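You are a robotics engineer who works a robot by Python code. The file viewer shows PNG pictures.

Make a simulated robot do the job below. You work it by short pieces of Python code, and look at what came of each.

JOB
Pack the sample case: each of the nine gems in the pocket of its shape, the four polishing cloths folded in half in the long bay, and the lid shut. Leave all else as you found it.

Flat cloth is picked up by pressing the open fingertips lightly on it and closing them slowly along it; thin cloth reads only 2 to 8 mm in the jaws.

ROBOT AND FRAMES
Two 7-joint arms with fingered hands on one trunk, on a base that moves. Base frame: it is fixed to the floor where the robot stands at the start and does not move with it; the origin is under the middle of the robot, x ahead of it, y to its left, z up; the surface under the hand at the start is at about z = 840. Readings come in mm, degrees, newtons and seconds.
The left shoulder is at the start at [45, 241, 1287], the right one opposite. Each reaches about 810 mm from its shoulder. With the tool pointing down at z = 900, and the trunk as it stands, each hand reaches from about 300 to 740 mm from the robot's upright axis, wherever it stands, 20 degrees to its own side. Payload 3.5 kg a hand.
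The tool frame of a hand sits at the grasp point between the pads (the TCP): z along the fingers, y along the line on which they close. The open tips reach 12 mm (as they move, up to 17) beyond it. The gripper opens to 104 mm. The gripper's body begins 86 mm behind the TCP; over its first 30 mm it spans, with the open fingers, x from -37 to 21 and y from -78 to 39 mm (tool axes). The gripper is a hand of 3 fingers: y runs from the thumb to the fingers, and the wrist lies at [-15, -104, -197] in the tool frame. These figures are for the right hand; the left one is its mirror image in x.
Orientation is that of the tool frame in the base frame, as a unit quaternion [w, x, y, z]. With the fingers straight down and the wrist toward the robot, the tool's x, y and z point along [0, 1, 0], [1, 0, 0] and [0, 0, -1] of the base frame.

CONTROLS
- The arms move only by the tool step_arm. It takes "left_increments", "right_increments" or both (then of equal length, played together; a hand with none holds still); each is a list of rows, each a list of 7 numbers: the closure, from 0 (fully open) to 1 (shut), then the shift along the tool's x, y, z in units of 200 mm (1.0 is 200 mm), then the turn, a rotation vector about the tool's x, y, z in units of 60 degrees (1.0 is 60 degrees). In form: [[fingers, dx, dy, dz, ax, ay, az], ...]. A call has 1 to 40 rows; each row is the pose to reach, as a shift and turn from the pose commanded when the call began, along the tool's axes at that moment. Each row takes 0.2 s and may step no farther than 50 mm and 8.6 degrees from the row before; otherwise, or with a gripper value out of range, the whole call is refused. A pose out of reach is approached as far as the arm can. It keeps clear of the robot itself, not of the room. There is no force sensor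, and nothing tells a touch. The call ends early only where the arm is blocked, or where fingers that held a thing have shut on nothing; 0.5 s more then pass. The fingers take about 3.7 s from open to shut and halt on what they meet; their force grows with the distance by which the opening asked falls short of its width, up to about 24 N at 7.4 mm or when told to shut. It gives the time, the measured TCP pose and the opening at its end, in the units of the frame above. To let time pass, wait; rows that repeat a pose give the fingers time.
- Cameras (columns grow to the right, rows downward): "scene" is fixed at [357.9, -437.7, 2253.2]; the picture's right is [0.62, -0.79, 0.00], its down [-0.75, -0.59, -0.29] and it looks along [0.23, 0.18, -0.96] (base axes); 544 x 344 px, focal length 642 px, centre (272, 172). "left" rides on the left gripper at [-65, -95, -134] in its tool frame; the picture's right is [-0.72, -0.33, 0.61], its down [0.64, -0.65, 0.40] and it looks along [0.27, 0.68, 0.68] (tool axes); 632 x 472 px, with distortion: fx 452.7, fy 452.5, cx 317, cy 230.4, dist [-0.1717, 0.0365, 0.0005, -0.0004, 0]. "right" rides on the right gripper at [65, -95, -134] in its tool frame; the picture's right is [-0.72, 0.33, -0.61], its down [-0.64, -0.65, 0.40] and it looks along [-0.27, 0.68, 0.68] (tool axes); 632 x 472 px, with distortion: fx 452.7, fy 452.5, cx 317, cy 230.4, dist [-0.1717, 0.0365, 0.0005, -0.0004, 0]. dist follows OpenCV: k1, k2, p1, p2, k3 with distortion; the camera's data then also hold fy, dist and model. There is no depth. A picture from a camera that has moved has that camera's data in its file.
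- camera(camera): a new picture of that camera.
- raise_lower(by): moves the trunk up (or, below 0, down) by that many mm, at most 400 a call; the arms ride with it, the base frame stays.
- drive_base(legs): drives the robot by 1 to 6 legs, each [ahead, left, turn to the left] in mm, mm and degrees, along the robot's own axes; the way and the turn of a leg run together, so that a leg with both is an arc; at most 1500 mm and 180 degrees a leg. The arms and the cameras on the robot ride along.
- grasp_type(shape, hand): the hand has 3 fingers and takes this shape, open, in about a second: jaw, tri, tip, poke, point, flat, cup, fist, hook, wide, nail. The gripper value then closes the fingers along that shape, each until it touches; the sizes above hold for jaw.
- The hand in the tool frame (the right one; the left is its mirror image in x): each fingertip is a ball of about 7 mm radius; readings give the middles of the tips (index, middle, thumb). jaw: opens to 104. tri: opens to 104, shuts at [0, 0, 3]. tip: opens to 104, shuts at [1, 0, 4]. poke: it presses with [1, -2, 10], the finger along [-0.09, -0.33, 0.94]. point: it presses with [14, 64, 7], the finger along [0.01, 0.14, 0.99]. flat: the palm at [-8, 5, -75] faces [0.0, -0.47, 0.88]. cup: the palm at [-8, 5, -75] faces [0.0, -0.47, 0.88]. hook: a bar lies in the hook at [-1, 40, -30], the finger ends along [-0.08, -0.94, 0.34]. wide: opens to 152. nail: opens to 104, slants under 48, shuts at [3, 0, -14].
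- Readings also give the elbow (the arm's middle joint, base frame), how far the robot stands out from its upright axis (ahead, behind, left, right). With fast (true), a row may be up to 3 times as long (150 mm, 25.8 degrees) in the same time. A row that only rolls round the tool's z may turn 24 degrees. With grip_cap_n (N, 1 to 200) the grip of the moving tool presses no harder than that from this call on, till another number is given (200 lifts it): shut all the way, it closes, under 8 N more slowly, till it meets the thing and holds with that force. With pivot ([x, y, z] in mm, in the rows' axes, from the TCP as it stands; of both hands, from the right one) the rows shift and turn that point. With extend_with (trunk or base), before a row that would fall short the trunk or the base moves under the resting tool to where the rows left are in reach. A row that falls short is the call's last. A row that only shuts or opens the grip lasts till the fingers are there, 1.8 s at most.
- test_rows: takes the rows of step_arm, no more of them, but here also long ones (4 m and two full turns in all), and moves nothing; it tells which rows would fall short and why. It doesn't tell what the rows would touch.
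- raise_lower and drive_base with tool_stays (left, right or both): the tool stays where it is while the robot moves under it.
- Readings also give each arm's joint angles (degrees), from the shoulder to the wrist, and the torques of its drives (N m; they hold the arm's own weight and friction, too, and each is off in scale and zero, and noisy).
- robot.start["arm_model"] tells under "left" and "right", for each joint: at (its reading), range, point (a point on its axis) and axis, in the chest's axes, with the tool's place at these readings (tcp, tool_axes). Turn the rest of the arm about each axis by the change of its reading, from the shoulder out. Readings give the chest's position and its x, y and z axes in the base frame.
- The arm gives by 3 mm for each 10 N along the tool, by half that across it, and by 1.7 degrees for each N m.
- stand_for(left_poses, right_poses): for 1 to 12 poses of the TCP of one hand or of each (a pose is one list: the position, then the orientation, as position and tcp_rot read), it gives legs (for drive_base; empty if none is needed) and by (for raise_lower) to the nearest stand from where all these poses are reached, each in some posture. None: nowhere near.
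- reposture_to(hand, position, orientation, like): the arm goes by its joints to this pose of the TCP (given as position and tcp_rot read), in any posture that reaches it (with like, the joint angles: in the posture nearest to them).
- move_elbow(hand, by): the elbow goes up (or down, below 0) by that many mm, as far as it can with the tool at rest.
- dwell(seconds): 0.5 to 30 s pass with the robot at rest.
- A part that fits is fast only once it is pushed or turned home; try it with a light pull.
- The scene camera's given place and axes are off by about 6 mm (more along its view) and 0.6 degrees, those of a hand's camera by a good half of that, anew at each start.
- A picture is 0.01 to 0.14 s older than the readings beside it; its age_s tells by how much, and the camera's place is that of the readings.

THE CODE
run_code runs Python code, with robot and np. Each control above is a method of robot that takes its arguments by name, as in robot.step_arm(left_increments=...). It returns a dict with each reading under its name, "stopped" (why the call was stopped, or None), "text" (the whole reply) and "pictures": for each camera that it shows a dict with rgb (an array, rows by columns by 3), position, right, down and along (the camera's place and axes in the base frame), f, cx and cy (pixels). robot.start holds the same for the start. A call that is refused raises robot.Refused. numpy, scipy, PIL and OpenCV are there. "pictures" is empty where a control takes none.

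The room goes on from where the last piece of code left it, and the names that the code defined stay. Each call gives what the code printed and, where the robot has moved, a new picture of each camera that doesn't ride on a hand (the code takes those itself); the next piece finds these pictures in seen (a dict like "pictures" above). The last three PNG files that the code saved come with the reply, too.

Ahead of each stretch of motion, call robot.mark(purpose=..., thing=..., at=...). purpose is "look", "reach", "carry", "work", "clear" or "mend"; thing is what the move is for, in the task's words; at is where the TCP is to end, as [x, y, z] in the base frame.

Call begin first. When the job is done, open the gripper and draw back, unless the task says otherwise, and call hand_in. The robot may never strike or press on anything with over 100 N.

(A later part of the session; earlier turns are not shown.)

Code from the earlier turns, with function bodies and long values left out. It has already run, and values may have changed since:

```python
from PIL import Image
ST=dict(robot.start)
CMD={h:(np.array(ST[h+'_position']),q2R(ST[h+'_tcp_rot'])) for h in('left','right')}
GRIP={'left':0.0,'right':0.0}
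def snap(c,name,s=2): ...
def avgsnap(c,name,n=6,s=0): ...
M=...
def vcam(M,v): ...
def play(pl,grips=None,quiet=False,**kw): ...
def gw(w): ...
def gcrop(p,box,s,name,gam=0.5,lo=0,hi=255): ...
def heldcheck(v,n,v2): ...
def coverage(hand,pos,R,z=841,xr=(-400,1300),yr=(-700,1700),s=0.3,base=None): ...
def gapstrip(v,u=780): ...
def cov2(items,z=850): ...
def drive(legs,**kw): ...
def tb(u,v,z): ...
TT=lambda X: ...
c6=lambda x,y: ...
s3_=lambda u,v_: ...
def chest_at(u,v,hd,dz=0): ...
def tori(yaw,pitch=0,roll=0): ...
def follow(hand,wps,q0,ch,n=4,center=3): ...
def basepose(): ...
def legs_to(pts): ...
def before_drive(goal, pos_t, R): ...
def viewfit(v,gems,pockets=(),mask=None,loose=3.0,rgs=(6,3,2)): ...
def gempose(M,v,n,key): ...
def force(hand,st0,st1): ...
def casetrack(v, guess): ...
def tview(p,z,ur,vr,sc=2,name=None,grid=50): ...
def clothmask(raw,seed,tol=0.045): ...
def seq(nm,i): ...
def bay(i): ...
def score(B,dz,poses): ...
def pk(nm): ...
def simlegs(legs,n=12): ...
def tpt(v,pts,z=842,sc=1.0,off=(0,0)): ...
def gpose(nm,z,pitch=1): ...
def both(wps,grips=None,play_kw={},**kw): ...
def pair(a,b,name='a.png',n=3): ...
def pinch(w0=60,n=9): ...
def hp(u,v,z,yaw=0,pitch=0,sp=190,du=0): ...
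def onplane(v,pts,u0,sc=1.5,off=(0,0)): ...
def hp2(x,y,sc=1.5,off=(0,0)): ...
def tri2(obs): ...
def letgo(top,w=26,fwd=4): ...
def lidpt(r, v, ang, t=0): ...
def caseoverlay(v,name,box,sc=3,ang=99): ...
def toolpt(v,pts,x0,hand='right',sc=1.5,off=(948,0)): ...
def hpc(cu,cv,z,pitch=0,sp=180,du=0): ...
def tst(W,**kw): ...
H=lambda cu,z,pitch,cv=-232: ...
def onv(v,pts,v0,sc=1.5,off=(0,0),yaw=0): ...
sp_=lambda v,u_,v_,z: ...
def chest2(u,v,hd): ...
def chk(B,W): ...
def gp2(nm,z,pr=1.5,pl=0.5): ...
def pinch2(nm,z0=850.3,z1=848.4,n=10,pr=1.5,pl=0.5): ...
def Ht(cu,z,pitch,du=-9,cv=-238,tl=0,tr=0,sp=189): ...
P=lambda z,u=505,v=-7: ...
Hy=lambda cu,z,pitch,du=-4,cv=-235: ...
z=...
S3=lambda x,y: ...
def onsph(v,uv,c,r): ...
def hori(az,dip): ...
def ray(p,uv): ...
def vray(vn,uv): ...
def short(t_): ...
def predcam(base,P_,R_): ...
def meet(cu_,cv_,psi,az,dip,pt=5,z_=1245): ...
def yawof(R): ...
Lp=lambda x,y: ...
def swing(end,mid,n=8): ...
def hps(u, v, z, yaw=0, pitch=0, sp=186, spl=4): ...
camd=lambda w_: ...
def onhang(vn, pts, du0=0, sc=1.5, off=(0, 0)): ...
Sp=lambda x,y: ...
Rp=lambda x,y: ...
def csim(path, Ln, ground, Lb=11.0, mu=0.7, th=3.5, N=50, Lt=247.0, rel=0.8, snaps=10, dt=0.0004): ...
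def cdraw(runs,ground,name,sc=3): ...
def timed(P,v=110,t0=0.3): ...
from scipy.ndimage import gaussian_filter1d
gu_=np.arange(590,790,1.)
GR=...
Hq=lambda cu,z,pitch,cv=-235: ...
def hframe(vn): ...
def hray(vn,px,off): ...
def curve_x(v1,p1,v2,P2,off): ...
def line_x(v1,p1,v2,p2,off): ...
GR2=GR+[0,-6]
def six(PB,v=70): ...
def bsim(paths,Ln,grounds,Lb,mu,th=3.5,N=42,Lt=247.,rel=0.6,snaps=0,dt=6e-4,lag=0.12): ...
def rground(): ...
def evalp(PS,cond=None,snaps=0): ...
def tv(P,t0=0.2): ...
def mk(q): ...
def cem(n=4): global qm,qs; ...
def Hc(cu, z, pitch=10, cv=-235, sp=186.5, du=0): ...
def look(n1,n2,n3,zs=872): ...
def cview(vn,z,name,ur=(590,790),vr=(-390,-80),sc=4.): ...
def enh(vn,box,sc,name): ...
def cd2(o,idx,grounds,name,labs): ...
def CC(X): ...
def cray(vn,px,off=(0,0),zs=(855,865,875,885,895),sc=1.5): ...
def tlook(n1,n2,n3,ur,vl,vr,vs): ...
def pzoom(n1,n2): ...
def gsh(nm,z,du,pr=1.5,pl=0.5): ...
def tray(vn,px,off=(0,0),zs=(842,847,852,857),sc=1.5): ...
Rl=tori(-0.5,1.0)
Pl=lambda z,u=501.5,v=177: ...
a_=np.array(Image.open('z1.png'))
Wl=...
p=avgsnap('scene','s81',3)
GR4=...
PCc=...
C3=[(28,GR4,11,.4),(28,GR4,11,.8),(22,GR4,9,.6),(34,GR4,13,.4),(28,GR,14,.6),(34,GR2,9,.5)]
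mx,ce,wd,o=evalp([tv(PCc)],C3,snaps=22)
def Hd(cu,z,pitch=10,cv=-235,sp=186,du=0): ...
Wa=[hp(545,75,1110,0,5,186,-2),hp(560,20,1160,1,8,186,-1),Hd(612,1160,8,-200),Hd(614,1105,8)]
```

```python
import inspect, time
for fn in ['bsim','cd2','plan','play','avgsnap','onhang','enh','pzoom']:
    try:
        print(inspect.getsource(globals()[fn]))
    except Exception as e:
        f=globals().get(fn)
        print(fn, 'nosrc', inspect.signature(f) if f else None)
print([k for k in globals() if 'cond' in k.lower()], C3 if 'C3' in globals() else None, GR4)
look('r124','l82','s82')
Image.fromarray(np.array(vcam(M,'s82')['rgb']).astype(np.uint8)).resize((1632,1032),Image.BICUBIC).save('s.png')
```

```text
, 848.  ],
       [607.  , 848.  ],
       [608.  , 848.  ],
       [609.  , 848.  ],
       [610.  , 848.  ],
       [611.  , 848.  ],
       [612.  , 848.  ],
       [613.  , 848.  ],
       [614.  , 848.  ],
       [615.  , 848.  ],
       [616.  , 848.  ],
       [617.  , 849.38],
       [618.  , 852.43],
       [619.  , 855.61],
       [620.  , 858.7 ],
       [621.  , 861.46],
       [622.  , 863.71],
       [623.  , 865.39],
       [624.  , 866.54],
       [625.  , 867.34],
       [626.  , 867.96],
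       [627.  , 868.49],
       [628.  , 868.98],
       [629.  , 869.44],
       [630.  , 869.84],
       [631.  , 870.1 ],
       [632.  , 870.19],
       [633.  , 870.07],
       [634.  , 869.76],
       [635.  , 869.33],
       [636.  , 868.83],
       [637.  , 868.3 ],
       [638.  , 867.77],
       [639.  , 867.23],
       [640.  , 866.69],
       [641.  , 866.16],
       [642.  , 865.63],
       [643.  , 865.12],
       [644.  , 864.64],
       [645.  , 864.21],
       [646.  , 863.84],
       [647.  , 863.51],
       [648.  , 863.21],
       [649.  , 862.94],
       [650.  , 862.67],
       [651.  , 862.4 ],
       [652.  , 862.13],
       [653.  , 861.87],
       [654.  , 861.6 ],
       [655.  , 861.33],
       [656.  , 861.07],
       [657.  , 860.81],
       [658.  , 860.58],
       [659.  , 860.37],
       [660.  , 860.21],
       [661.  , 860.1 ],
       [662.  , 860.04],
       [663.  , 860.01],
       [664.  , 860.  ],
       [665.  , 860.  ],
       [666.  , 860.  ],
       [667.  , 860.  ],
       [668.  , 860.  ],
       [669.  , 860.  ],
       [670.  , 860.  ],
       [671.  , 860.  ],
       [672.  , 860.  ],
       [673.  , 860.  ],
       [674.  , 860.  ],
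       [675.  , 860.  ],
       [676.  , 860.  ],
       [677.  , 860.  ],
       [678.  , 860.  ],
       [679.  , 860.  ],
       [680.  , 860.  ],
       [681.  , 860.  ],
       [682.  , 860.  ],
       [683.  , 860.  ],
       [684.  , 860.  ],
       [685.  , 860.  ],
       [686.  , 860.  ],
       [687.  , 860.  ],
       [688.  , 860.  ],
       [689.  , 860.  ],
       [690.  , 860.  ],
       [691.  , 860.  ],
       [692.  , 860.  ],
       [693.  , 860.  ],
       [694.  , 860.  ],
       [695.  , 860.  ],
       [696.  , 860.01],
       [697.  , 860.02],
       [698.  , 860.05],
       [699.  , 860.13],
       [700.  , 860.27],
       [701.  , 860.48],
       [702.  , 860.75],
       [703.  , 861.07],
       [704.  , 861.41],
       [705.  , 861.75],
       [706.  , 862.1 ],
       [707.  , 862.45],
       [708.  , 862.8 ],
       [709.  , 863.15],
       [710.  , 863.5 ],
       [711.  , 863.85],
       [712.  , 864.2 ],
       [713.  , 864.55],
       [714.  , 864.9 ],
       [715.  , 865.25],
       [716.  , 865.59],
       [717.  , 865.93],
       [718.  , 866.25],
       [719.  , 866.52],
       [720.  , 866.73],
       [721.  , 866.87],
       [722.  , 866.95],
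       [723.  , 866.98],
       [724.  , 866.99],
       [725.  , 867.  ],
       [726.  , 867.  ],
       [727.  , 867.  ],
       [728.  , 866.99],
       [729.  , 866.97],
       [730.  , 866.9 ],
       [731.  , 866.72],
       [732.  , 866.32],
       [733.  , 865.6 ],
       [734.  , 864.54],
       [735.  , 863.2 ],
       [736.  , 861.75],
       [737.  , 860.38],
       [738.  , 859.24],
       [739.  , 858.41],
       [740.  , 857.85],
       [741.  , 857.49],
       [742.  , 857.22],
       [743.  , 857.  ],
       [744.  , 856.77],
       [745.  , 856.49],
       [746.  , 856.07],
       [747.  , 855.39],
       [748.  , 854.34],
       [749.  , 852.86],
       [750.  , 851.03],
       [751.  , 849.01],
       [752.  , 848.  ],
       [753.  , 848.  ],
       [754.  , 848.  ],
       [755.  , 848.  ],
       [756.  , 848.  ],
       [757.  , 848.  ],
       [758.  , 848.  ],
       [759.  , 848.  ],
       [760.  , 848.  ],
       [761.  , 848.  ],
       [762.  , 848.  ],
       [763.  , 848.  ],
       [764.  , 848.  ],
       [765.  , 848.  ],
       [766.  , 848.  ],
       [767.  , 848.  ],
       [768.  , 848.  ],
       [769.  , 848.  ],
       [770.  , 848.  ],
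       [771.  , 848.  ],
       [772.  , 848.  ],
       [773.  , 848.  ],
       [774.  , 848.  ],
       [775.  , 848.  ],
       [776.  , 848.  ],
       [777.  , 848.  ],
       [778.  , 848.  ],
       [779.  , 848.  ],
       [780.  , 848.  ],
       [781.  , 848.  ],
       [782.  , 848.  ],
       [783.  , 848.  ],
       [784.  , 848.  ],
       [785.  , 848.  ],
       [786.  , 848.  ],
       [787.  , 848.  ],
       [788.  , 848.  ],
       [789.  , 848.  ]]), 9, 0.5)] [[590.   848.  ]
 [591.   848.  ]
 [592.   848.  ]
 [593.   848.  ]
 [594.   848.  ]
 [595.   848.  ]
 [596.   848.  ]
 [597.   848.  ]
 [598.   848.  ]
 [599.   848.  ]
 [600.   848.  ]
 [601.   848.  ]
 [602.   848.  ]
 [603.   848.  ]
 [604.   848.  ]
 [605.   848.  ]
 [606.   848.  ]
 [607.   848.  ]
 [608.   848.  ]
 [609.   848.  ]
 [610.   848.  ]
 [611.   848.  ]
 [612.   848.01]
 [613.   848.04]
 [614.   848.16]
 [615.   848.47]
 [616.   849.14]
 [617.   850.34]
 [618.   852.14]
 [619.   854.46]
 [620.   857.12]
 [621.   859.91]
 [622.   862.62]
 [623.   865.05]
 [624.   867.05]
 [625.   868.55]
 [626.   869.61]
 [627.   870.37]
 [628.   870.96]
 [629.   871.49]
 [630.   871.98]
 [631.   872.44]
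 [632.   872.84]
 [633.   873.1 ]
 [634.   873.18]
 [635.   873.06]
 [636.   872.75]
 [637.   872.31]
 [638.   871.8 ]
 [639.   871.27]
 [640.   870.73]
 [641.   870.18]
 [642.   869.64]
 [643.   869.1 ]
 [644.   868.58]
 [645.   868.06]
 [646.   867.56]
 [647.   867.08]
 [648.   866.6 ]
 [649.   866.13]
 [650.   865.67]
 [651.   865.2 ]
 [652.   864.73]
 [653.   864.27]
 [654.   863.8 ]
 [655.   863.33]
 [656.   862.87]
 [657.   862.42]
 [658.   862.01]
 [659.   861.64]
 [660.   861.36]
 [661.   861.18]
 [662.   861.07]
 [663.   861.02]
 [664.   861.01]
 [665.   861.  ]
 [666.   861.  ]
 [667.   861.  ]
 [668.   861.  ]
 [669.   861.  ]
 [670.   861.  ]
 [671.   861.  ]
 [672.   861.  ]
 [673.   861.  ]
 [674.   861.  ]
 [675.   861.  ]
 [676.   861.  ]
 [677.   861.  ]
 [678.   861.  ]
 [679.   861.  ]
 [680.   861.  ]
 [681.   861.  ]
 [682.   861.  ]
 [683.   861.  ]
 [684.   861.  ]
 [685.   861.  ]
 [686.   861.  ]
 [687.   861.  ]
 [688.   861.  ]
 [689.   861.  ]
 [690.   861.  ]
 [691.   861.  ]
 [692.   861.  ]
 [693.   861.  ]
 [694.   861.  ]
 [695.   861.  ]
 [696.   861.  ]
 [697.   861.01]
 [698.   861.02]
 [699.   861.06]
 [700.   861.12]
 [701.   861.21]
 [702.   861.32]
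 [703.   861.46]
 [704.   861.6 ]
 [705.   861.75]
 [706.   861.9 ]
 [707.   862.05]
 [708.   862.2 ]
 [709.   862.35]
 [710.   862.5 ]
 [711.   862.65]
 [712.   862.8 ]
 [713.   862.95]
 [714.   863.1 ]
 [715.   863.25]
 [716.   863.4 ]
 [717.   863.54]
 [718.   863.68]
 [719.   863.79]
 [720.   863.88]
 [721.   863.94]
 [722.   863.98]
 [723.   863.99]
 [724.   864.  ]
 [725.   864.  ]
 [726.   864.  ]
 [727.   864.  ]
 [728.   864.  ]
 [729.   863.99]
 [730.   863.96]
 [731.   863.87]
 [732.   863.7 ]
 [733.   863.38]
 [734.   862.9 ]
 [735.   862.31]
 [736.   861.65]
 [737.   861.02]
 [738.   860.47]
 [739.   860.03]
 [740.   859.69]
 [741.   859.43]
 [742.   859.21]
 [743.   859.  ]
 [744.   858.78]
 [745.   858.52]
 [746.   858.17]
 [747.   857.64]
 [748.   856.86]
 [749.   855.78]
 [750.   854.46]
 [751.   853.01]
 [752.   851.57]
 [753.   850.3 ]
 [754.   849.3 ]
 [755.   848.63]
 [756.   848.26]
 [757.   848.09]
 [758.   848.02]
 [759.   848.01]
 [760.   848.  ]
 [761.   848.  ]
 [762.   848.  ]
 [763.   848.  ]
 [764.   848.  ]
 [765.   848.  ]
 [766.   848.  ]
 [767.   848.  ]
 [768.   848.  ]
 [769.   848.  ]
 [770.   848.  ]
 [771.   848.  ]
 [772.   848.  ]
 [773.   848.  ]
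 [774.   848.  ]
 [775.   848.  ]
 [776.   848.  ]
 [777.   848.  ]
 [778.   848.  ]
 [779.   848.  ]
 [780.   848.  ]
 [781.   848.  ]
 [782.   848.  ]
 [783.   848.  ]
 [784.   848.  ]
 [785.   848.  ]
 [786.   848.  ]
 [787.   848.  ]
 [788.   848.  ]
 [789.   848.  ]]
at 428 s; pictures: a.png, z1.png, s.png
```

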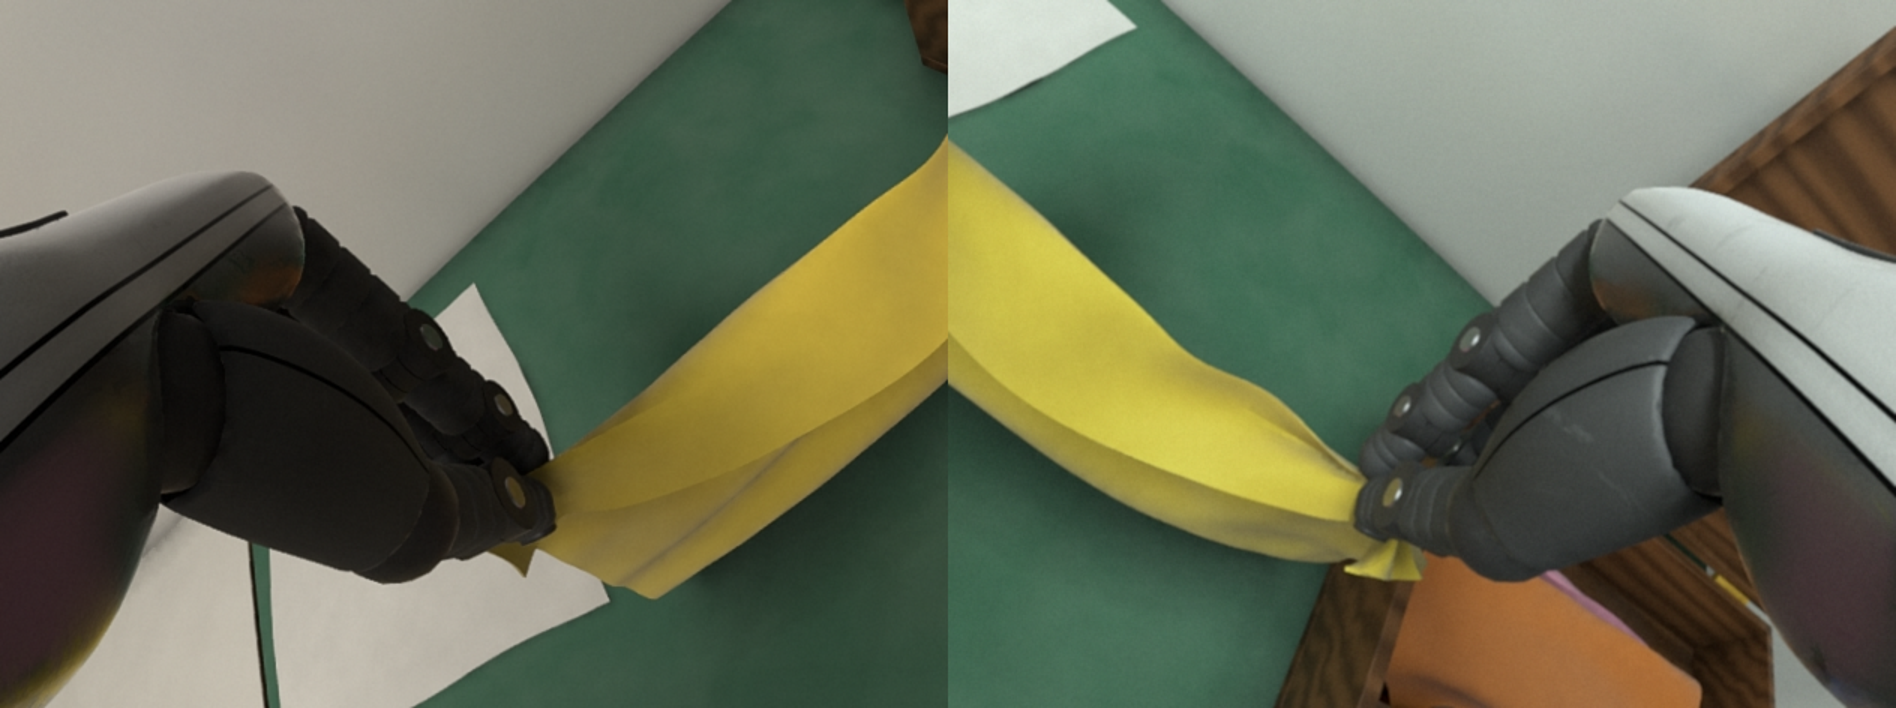

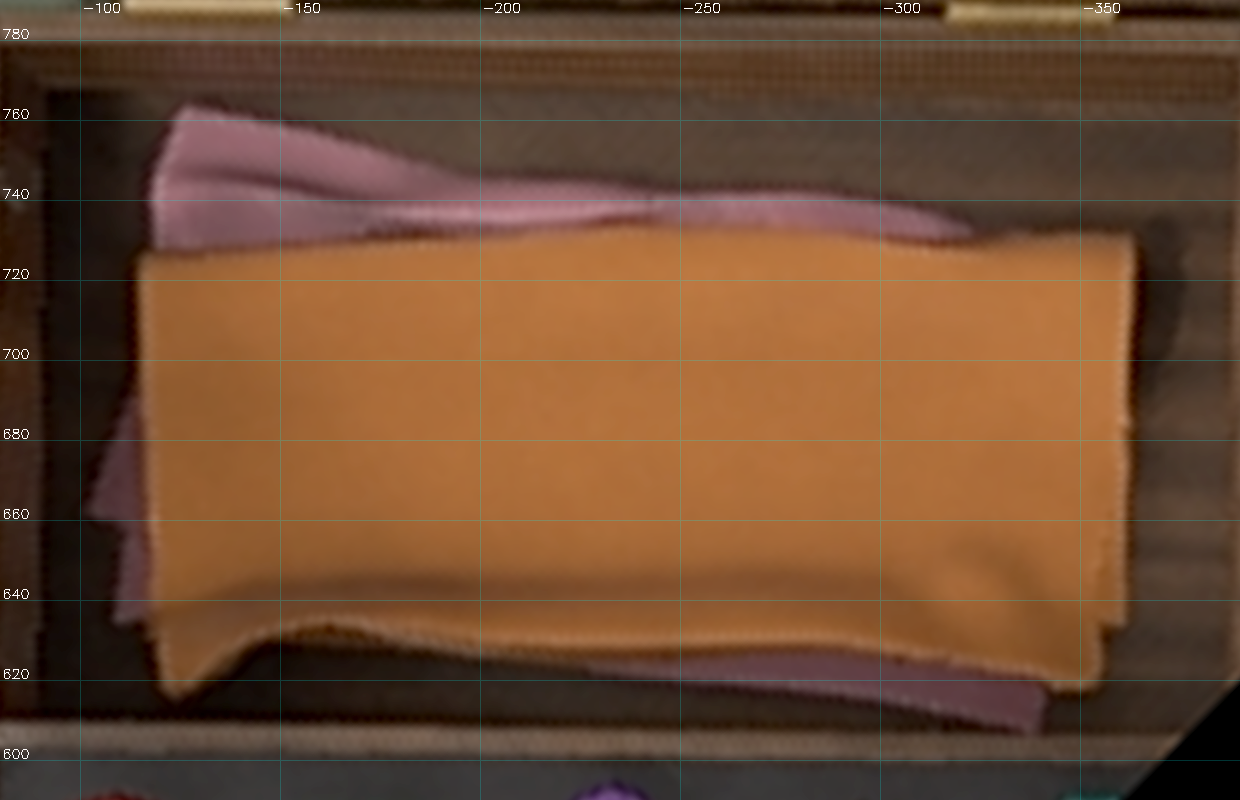

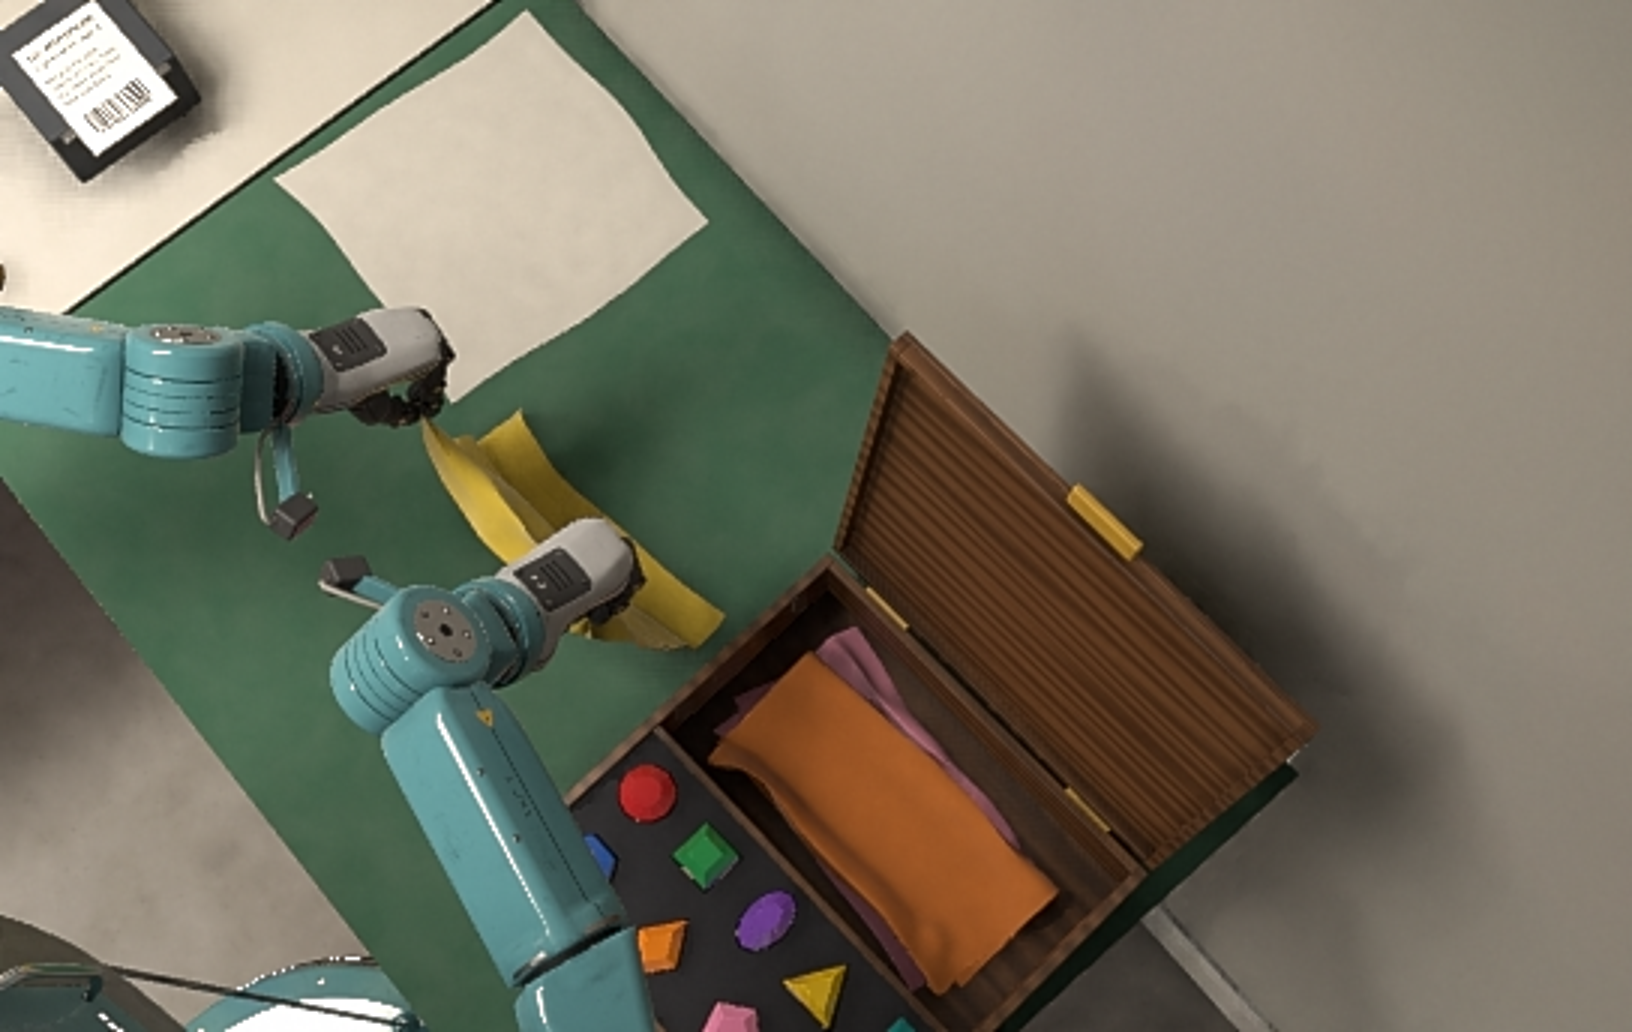

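```python
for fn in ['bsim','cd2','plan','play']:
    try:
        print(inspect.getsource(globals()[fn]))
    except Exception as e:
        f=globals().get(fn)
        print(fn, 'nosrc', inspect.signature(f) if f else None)
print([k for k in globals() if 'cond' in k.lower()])
print([[x if np.isscalar(x) else np.shape(x) for x in c] for c in C3])
print(PCc)
```

```text
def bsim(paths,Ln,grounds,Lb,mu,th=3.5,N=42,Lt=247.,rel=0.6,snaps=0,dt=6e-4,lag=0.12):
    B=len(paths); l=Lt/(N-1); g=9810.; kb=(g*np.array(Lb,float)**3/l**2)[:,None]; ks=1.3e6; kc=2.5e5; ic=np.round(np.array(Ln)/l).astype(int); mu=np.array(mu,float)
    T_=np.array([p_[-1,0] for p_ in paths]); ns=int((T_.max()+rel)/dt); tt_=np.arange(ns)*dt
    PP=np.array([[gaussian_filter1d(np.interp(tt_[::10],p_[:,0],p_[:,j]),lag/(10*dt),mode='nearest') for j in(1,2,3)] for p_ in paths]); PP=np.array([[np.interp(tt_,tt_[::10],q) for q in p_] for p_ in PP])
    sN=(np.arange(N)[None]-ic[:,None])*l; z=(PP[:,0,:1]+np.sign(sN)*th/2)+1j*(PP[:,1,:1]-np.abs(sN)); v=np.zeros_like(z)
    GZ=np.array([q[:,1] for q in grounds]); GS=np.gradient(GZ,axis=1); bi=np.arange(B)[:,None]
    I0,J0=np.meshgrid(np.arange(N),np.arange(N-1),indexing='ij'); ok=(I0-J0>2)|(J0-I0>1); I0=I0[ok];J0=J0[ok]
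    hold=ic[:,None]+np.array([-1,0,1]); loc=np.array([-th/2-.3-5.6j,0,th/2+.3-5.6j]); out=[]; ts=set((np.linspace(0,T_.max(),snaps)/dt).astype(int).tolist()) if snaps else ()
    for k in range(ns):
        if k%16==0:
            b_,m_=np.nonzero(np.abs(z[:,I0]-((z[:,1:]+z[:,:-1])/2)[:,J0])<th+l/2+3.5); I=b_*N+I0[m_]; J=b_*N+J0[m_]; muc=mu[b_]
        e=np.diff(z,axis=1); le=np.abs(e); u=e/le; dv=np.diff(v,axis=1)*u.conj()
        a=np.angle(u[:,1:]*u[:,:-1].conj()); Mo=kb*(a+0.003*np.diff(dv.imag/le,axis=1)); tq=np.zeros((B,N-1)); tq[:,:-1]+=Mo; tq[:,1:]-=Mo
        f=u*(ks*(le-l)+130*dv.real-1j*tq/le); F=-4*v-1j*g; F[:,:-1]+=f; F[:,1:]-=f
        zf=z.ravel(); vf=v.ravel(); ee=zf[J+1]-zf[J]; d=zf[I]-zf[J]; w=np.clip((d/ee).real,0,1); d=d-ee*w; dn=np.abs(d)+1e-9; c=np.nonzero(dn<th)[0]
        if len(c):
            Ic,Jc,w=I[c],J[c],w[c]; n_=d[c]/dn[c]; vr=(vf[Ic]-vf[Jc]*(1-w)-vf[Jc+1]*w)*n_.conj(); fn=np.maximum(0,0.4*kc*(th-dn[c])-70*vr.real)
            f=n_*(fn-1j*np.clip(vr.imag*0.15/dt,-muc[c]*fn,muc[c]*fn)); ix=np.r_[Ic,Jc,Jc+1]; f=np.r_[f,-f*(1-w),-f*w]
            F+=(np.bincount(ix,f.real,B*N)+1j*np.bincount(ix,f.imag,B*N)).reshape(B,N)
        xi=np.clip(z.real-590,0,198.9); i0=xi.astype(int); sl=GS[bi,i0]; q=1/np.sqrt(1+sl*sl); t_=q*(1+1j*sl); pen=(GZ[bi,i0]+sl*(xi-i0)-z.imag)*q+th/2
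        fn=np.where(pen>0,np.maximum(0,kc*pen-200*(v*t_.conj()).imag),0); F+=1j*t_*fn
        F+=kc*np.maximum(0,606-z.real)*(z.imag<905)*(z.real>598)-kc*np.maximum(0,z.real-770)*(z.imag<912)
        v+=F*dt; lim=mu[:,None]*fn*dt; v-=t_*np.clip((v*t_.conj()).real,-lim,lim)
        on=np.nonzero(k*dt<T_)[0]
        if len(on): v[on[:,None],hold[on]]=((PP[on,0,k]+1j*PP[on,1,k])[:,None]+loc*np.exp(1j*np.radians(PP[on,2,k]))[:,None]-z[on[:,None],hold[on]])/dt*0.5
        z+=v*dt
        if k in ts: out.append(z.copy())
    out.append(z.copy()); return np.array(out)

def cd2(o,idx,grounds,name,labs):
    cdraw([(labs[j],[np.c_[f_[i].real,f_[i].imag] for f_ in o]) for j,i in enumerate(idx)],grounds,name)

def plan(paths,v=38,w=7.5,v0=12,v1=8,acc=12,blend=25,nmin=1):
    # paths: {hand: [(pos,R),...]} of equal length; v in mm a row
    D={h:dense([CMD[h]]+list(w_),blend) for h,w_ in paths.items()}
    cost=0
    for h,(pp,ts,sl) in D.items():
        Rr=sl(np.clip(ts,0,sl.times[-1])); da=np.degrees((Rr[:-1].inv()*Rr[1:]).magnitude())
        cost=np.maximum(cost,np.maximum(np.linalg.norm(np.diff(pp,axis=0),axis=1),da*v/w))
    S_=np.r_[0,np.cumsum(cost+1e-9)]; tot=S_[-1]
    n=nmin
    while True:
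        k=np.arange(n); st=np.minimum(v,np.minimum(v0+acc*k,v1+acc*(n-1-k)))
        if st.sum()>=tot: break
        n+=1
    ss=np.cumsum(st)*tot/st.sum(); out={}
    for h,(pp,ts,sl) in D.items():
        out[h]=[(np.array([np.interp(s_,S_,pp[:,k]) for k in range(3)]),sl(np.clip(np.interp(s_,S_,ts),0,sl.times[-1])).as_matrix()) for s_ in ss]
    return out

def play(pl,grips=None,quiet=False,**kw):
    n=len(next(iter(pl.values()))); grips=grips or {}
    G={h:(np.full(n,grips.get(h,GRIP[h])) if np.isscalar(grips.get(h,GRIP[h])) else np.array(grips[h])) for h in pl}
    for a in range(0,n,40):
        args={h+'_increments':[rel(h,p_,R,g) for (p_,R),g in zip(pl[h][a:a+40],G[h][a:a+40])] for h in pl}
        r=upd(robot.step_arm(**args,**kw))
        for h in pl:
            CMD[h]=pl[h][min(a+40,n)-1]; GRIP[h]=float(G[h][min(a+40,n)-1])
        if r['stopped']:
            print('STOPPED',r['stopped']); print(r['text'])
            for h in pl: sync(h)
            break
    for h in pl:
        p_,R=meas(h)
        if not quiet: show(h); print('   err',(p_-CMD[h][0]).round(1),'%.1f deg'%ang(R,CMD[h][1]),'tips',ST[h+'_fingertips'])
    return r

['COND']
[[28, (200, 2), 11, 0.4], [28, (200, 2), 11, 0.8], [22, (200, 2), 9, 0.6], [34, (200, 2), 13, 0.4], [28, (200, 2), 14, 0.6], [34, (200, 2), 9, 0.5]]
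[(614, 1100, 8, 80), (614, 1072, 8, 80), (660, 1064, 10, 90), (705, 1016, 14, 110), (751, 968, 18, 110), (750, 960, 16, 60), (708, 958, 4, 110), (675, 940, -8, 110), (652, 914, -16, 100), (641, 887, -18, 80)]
at 428 s; pictures: none, as the robot has not moved
```

```python
def mk(d,zt,cf,ze,ce):
    return [(614,1100,8,80),(614,1072,8,80),(655+d*0.5,1066+d*0.4,10,90),(705+d*0.5,1016+d*0.5,14,110),(min(751+d*0.5,758),968+d-(min(751+d*0.5,758)-751),18,110),(756,zt+4,16,60),(712,zt+6,6,110),(672,zt-2,-6,110),(640,zt-22,-14,100),(cf,912,-17,80),(cf+3,897,-17,60),(ce,ze,-17,60)]
PS=[mk(20,958,620,885,632),mk(28,958,620,885,632),mk(28,950,624,885,640),mk(36,958,622,885,640),mk(28,970,618,885,634)]
t0=time.time()
a_,b_,c_,o_=evalp([tv(p_) for p_ in PS],C3,snaps=8)
print(time.time()-t0); print(a_.round(0)); print(b_.round(0)); print(c_.round(0))
idx=[i*6+j for i in range(5) for j in(0,1,3)]
cd2(o_,idx,[GR4]*len(idx),'z1.png',['%d/%d'%(i//6,i%6) for i in idx])
```

```text
3.252218723297119
[[ 30.  27.  25.  55.  18.  81.]
 [ 36.  38.  29.  99.  21. 101.]
 [ 31.  30.  26.  74.  16.  95.]
 [ 90.  48.  41.  96.  41. 108.]
 [ 44.  41.  48. 101.  20. 105.]]
[[ 6.  9.  3. 38. 11. 29.]
 [10. 10.  5. 51. 15. 49.]
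 [15. 13.  6. 46.  8. 40.]
 [27. 20. 16. 51. 33. 60.]
 [ 3. 15. 13. 51. 15. 50.]]
[[107. 108. 102. 126. 106. 103.]
 [108. 106. 106. 116. 108. 114.]
 [111. 111. 107. 131. 112. 119.]
 [118. 105. 104. 129. 114. 122.]
 [104. 105.  95. 110. 109. 108.]]
Traceback (most recent call last):
  File "code234", line 8, in <module>
    cd2(o_,idx,[GR4]*len(idx),'z1.png',['%d/%d'%(i//6,i%6) for i in idx])
    ~~~^^^^^^^^^^^^^^^^^^^^^^^^^^^^^^^^^^^^^^^^^^^^^^^^^^^^^^^^^^^^^^^^^^
  File "code215", line 3, in cd2
    cdraw([(labs[j],[np.c_[f_[i].real,f_[i].imag] for f_ in o]) for j,i in enumerate(idx)],grounds,name)
    ~~~~~^^^^^^^^^^^^^^^^^^^^^^^^^^^^^^^^^^^^^^^^^^^^^^^^^^^^^^^^^^^^^^^^^^^^^^^^^^^^^^^^^^^^^^^^^^^^^^^
  File "code195", line 38, in cdraw
    cv2.polylines(im,[T2_(np.array(ground,float))],False,(200,120,0),2); cv2.polylines(im,[T2_(np.array([[604,907],[604,848],[772,848],[772,912.]]))],False,(90,50,20),2)
    ~~~~~~~~~~~~~^^^^^^^^^^^^^^^^^^^^^^^^^^^^^^^^^^^^^^^^^^^^^^^^^^^^^^
cv2.error: OpenCV(4.12.0) /io/opencv/modules/imgproc/src/drawing.cpp:2458: error: (-215:Assertion failed) p.checkVector(2, CV_32S) >= 0 in function 'polylines'
at 428 s; pictures: none, as the robot has not moved
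```

```python
idx=[i*6+j for i in (0,1,2) for j in(0,1,3,5)]
cd2(o_,idx,GR4,'z1.png',['%d/%d'%(i//6,i%6) for i in idx])
```

```text
at 428 s; pictures: none, as the robot has not moved
```

View /tmp/z1.png

```text
The path /tmp/z1.png does not exist. Please provide a valid path.
```

```python
import os; print(os.getcwd())
Image.open('z1.png').save('z2.png')
```

```text
/workdir/runs/start0
at 428 s; pictures: none, as the robot has not moved
```

```python
im=Image.open('z1.png'); print(im.size); im.resize((im.size[0]*6//10,im.size[1]*6//10),Image.LANCZOS).save('z2.png')
```

```text
(1800, 2520)
at 428 s; pictures: z2.png
```

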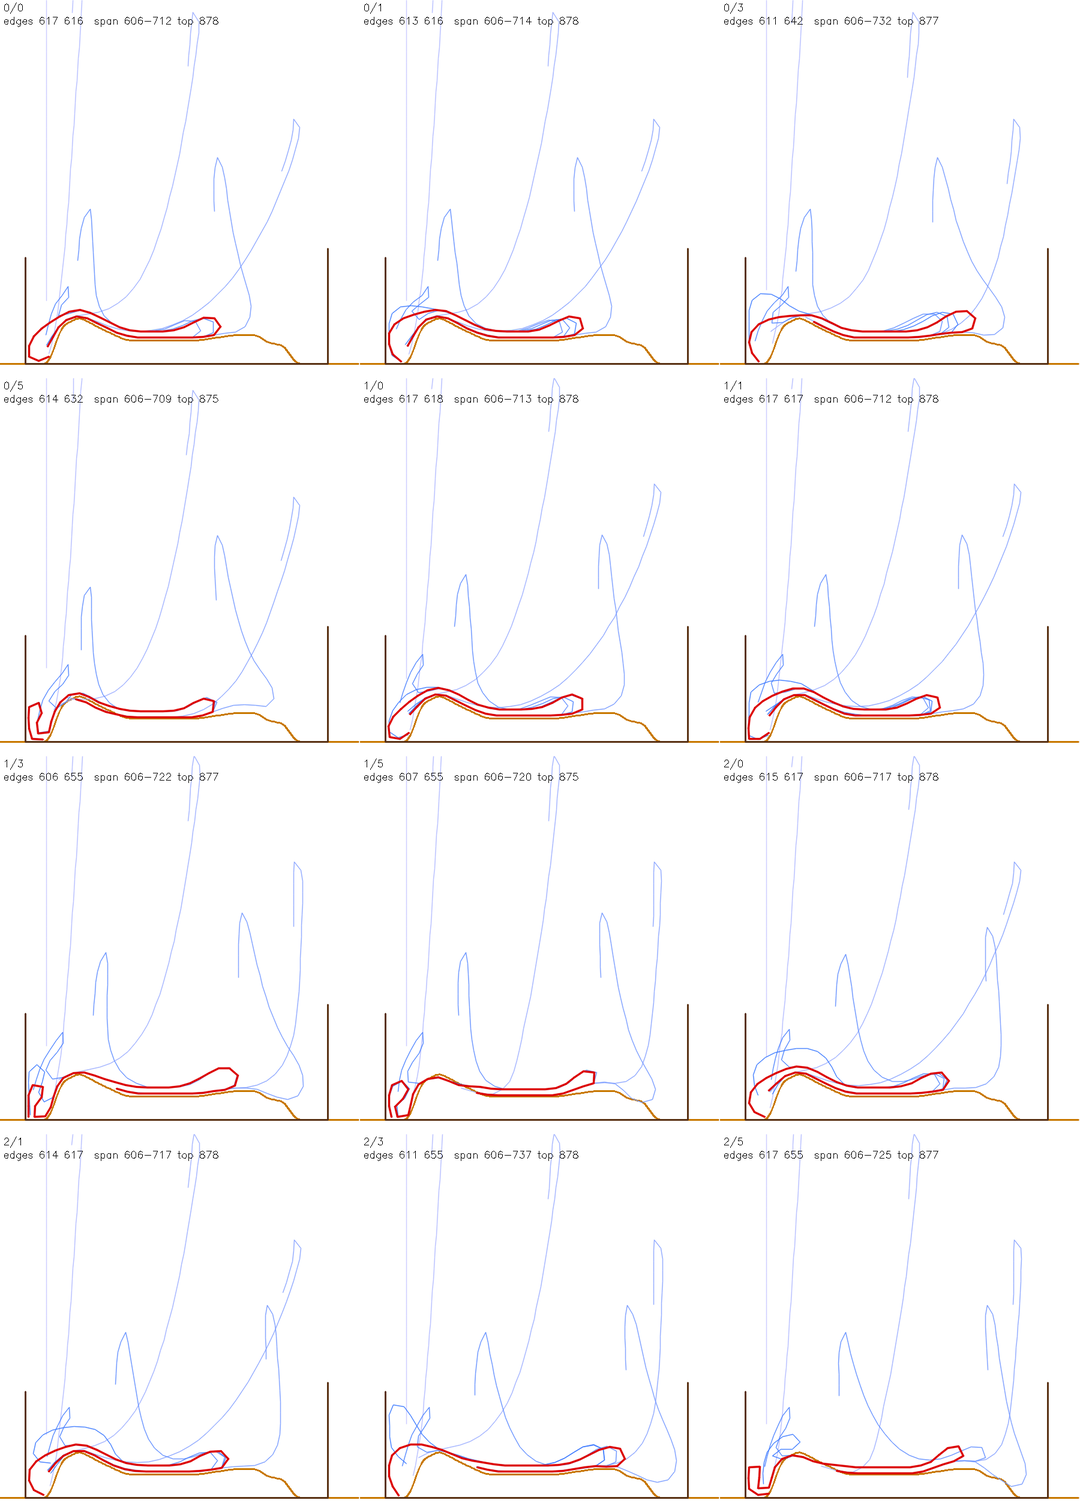

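```python
def mk2(x):
    d,zt,c1,z1,cf,zf,ce,ze=x
    c0=min(751+d*0.5,758)
    return [(614,1100,8,80),(614,1072,8,80),(655+d*0.5,1066+d*0.4,10,90),(705+d*0.5,1016+d*0.5,14,110),(c0,968+d-(c0-751),18,110),(756,zt+2,16,60),(712,zt+2,4,110),(c1,z1,-10,110),(cf,zf,-18,90),(ce,ze,-18,60)]
def shg(G,d): return np.c_[G[:,0],np.interp(G[:,0]-d,G[:,0],G[:,1])]
C4=[(28,GR4,11,0.45),(28,shg(GR4,5),11,0.8),(22,GR4,9,0.6),(28,shg(GR4,-4),9,0.6),(28,shg(GR4,3),13,0.6),(34,GR4,11,0.7)]
rng=np.random.default_rng(1)
mu_=np.array([18,955,668,935,632,905,638,886.]); sd_=np.array([8,10,8,8,6,6,7,4.])
t0=time.time()
for it in range(5):
    X_=mu_+sd_*rng.standard_normal((28,8)); X_[0]=mu_; X_[:,7]=np.maximum(X_[:,7],882)
    a_,b_,c_,o_=evalp([tv(mk2(x)) for x in X_],C4)
    sc_=(a_+b_).mean(1)/2+0.3*np.maximum(0,118-c_).mean(1); k_=np.argsort(sc_)[:6]
    print(it,round(time.time()-t0),sc_[0].round(1),sc_[k_].round(1),X_[k_[0]].round(0),a_[k_[0]].round(0),c_[k_[0]].round(0))
    mu_=X_[k_].mean(0); sd_=0.5*sd_+0.5*X_[k_].std(0)+0.3
print(mu_.round(1),sd_.round(1))
a_,b_,c_,o_=evalp([tv(mk2(mu_))],C4,snaps=10); print(a_.round(0),b_.round(0),c_.round(0))
cd2(o_,range(6),GR4,'z1.png',[str(i) for i in range(6)]); im=Image.open('z1.png'); im.resize((im.size[0]*8//10,im.size[1]*8//10),Image.LANCZOS).save('z1.png')
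```

```text
0 11 16.6 [15.6 15.8 16.1 16.1 16.2 16.6] [ 11. 950. 665. 939. 630. 907. 637. 883.] [11. 16. 12. 18. 13. 30.] [105. 111. 107. 107. 105. 109.]
1 22 16.4 [14.5 14.5 14.6 15.6 15.7 15.7] [ 10. 956. 676. 937. 625. 906. 631. 883.] [12. 13. 12. 15. 14. 28.] [106. 109. 106. 106. 108. 109.]
2 33 14.7 [12.1 12.9 13.9 14.2 14.3 14.3] [  0. 949. 671. 935. 625. 905. 640. 887.] [11. 12. 11. 11. 13. 12.] [105. 108. 108. 105. 104. 106.]
3 42 13.6 [12.2 12.8 13.  13.1 13.2 13.2] [  5. 958. 679. 937. 624. 902. 644. 886.] [10. 12. 11. 11. 13. 13.] [105. 107. 108. 105. 105. 106.]
4 51 12.2 [11.6 12.2 12.7 12.8 12.8 12.9] [  2. 962. 670. 928. 629. 908. 645. 886.] [10. 12. 10. 10. 12. 11.] [105. 106. 107. 106. 105. 106.]
[  2.4 955.  669.4 932.3 625.7 906.2 638.6 886.6] [2.2 6.1 4.7 5.4 3.3 3.9 6.3 2.9]
[[11. 15. 12. 14. 13. 12.]] [[ 3. 13.  7.  4.  4.  7.]] [[106. 110. 107. 104. 104. 107.]]
at 428 s; pictures: z1.png
```

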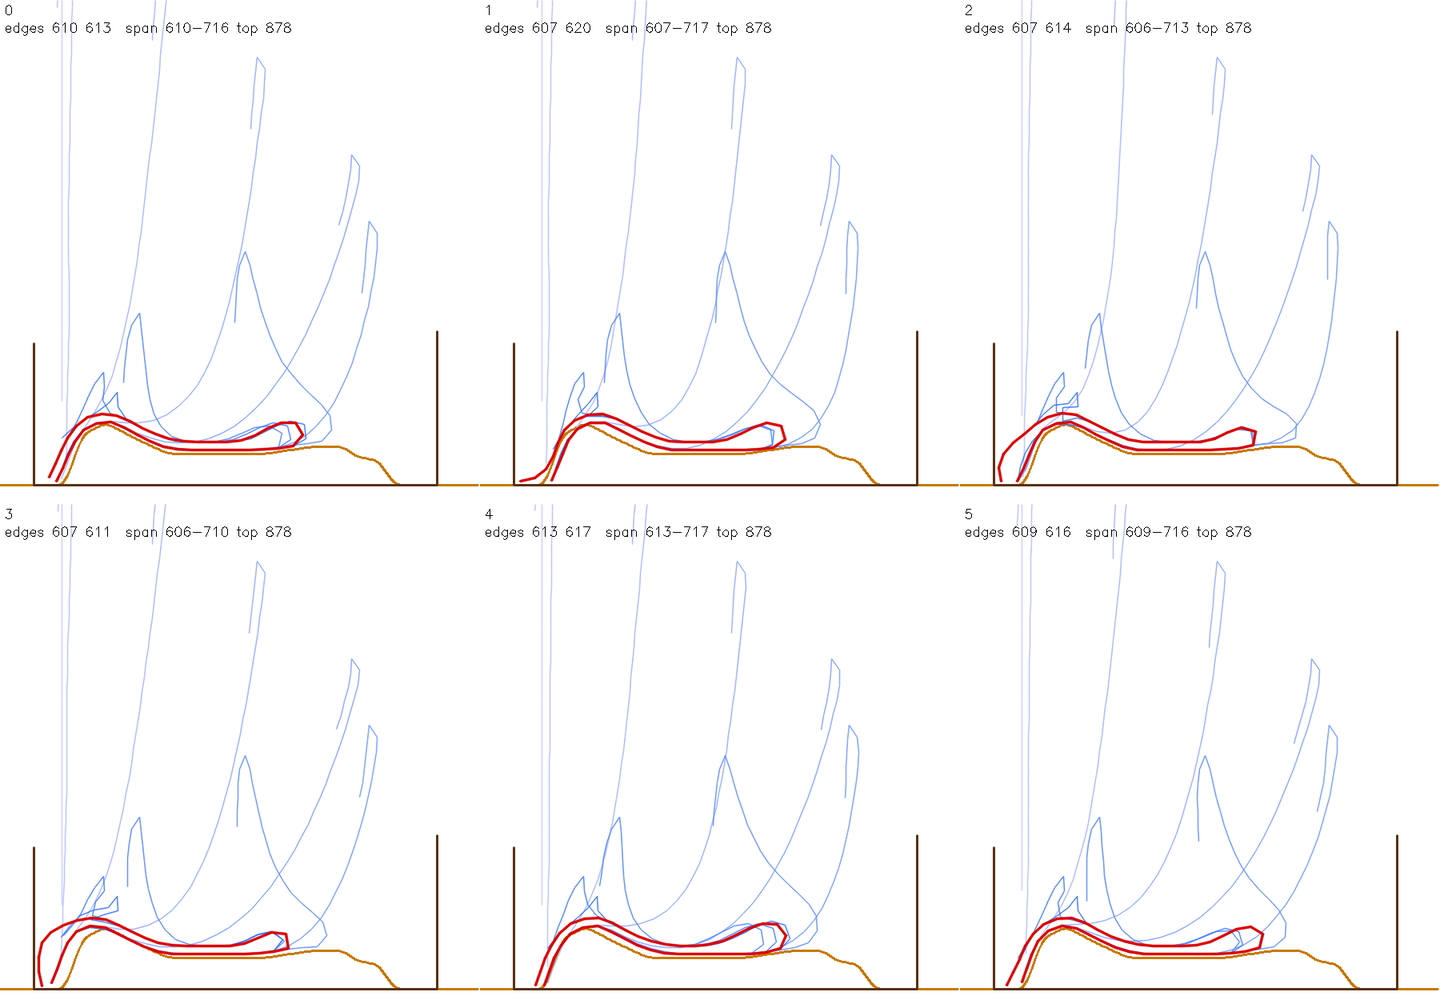

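```python
Wa=[hp(545,75,1110,0,5,186,-2),hp(560,20,1160,1,8,186,-1),Hd(612,1160,8,-205),Hd(614,1118,8)]
print(tst(Wa))
robot.mark(purpose='carry',thing='yellow polishing cloth',at=[float(x) for x in Wa[-1]['right'][0]])
r=both(Wa,play_kw=dict(quiet=True),v=30,v0=10,v1=6,acc=8,blend=30)
for hd in('right','left'): print(hd,ST[hd+'_gripper_width'],ST[hd+'_fingertips'])
look('r125','l83','s83',z if False else 872)
```

```text
(15, 'every row is in reach\nleft fingertips at the last pose, as now bent (base frame): [[491.0, -251.0, 1115.0], [494.0, -236.0, 1115.0], [481.0, -244.0, 1114.0]]\nright fingertips at the last pose, as now bent (base frame): [[468.0, -421.0, 1116.0], [460.0, -438.0, 1117.0], [456.0, -426.0, 1115.0]]')
right 0.0 [[7.1, 2.7, 3.8], [-11.0, -2.2, 1.4], [1.5, -7.2, 3.2]]
left 0.0 [[-7.5, 2.2, 4.1], [8.4, 1.7, 3.8], [-0.6, -10.3, 3.5]]
at 432 s; pictures: scene, a.png, z1.png
```

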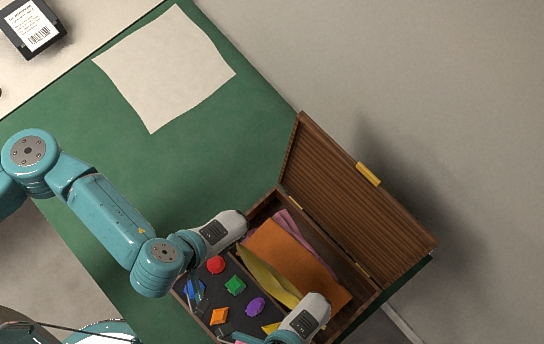

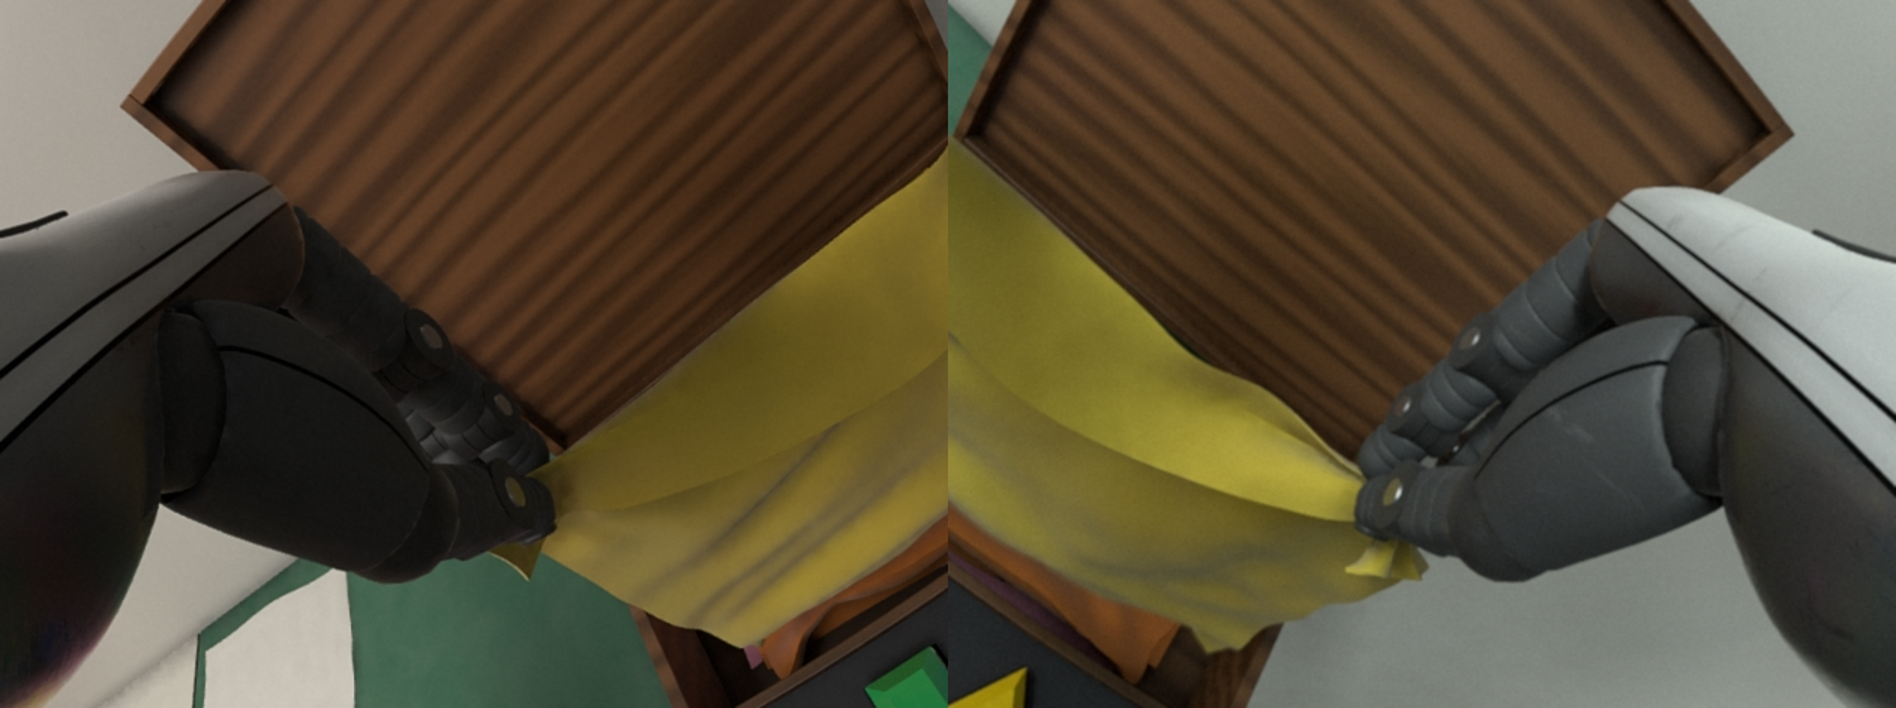

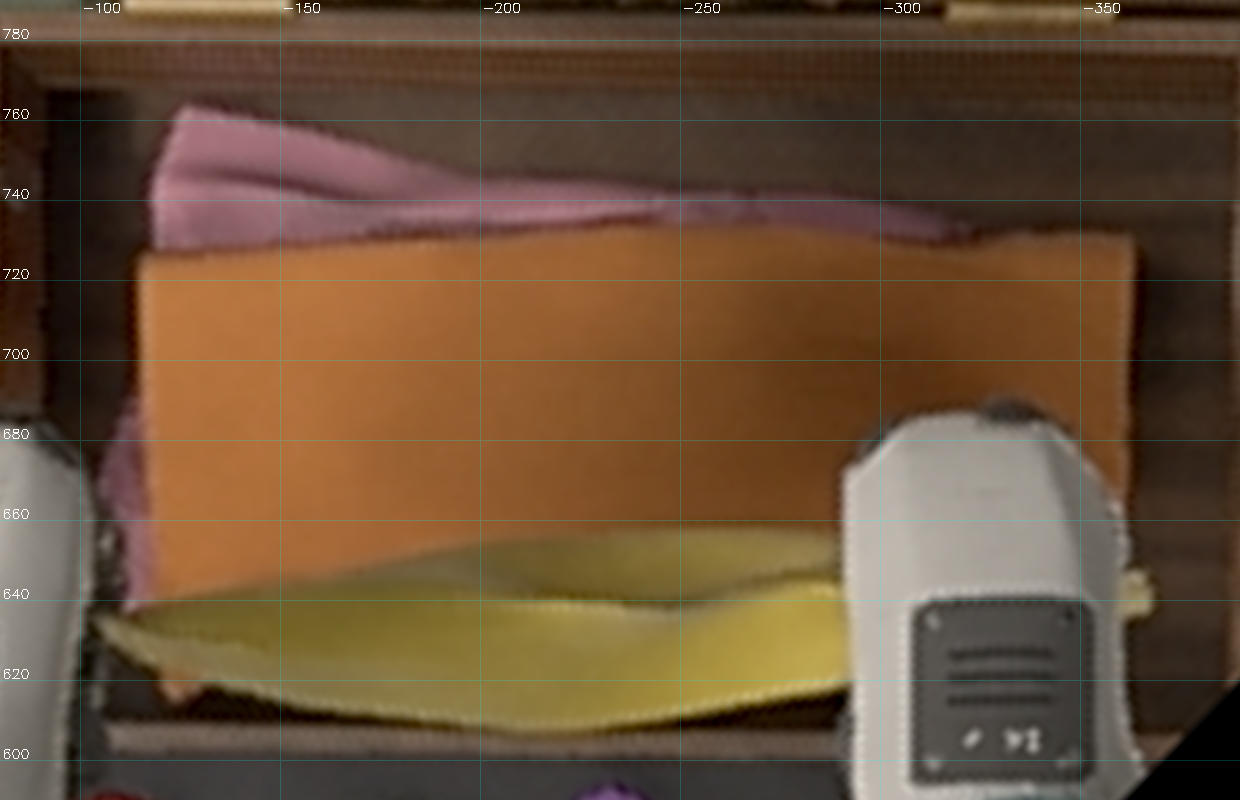

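```python
enh('l83',(400,330,632,472),6,'z1.png'); enh('r125',(0,330,330,472),5,'z2.png')
```

```text
at 432 s; pictures: z1.png, z2.png
```

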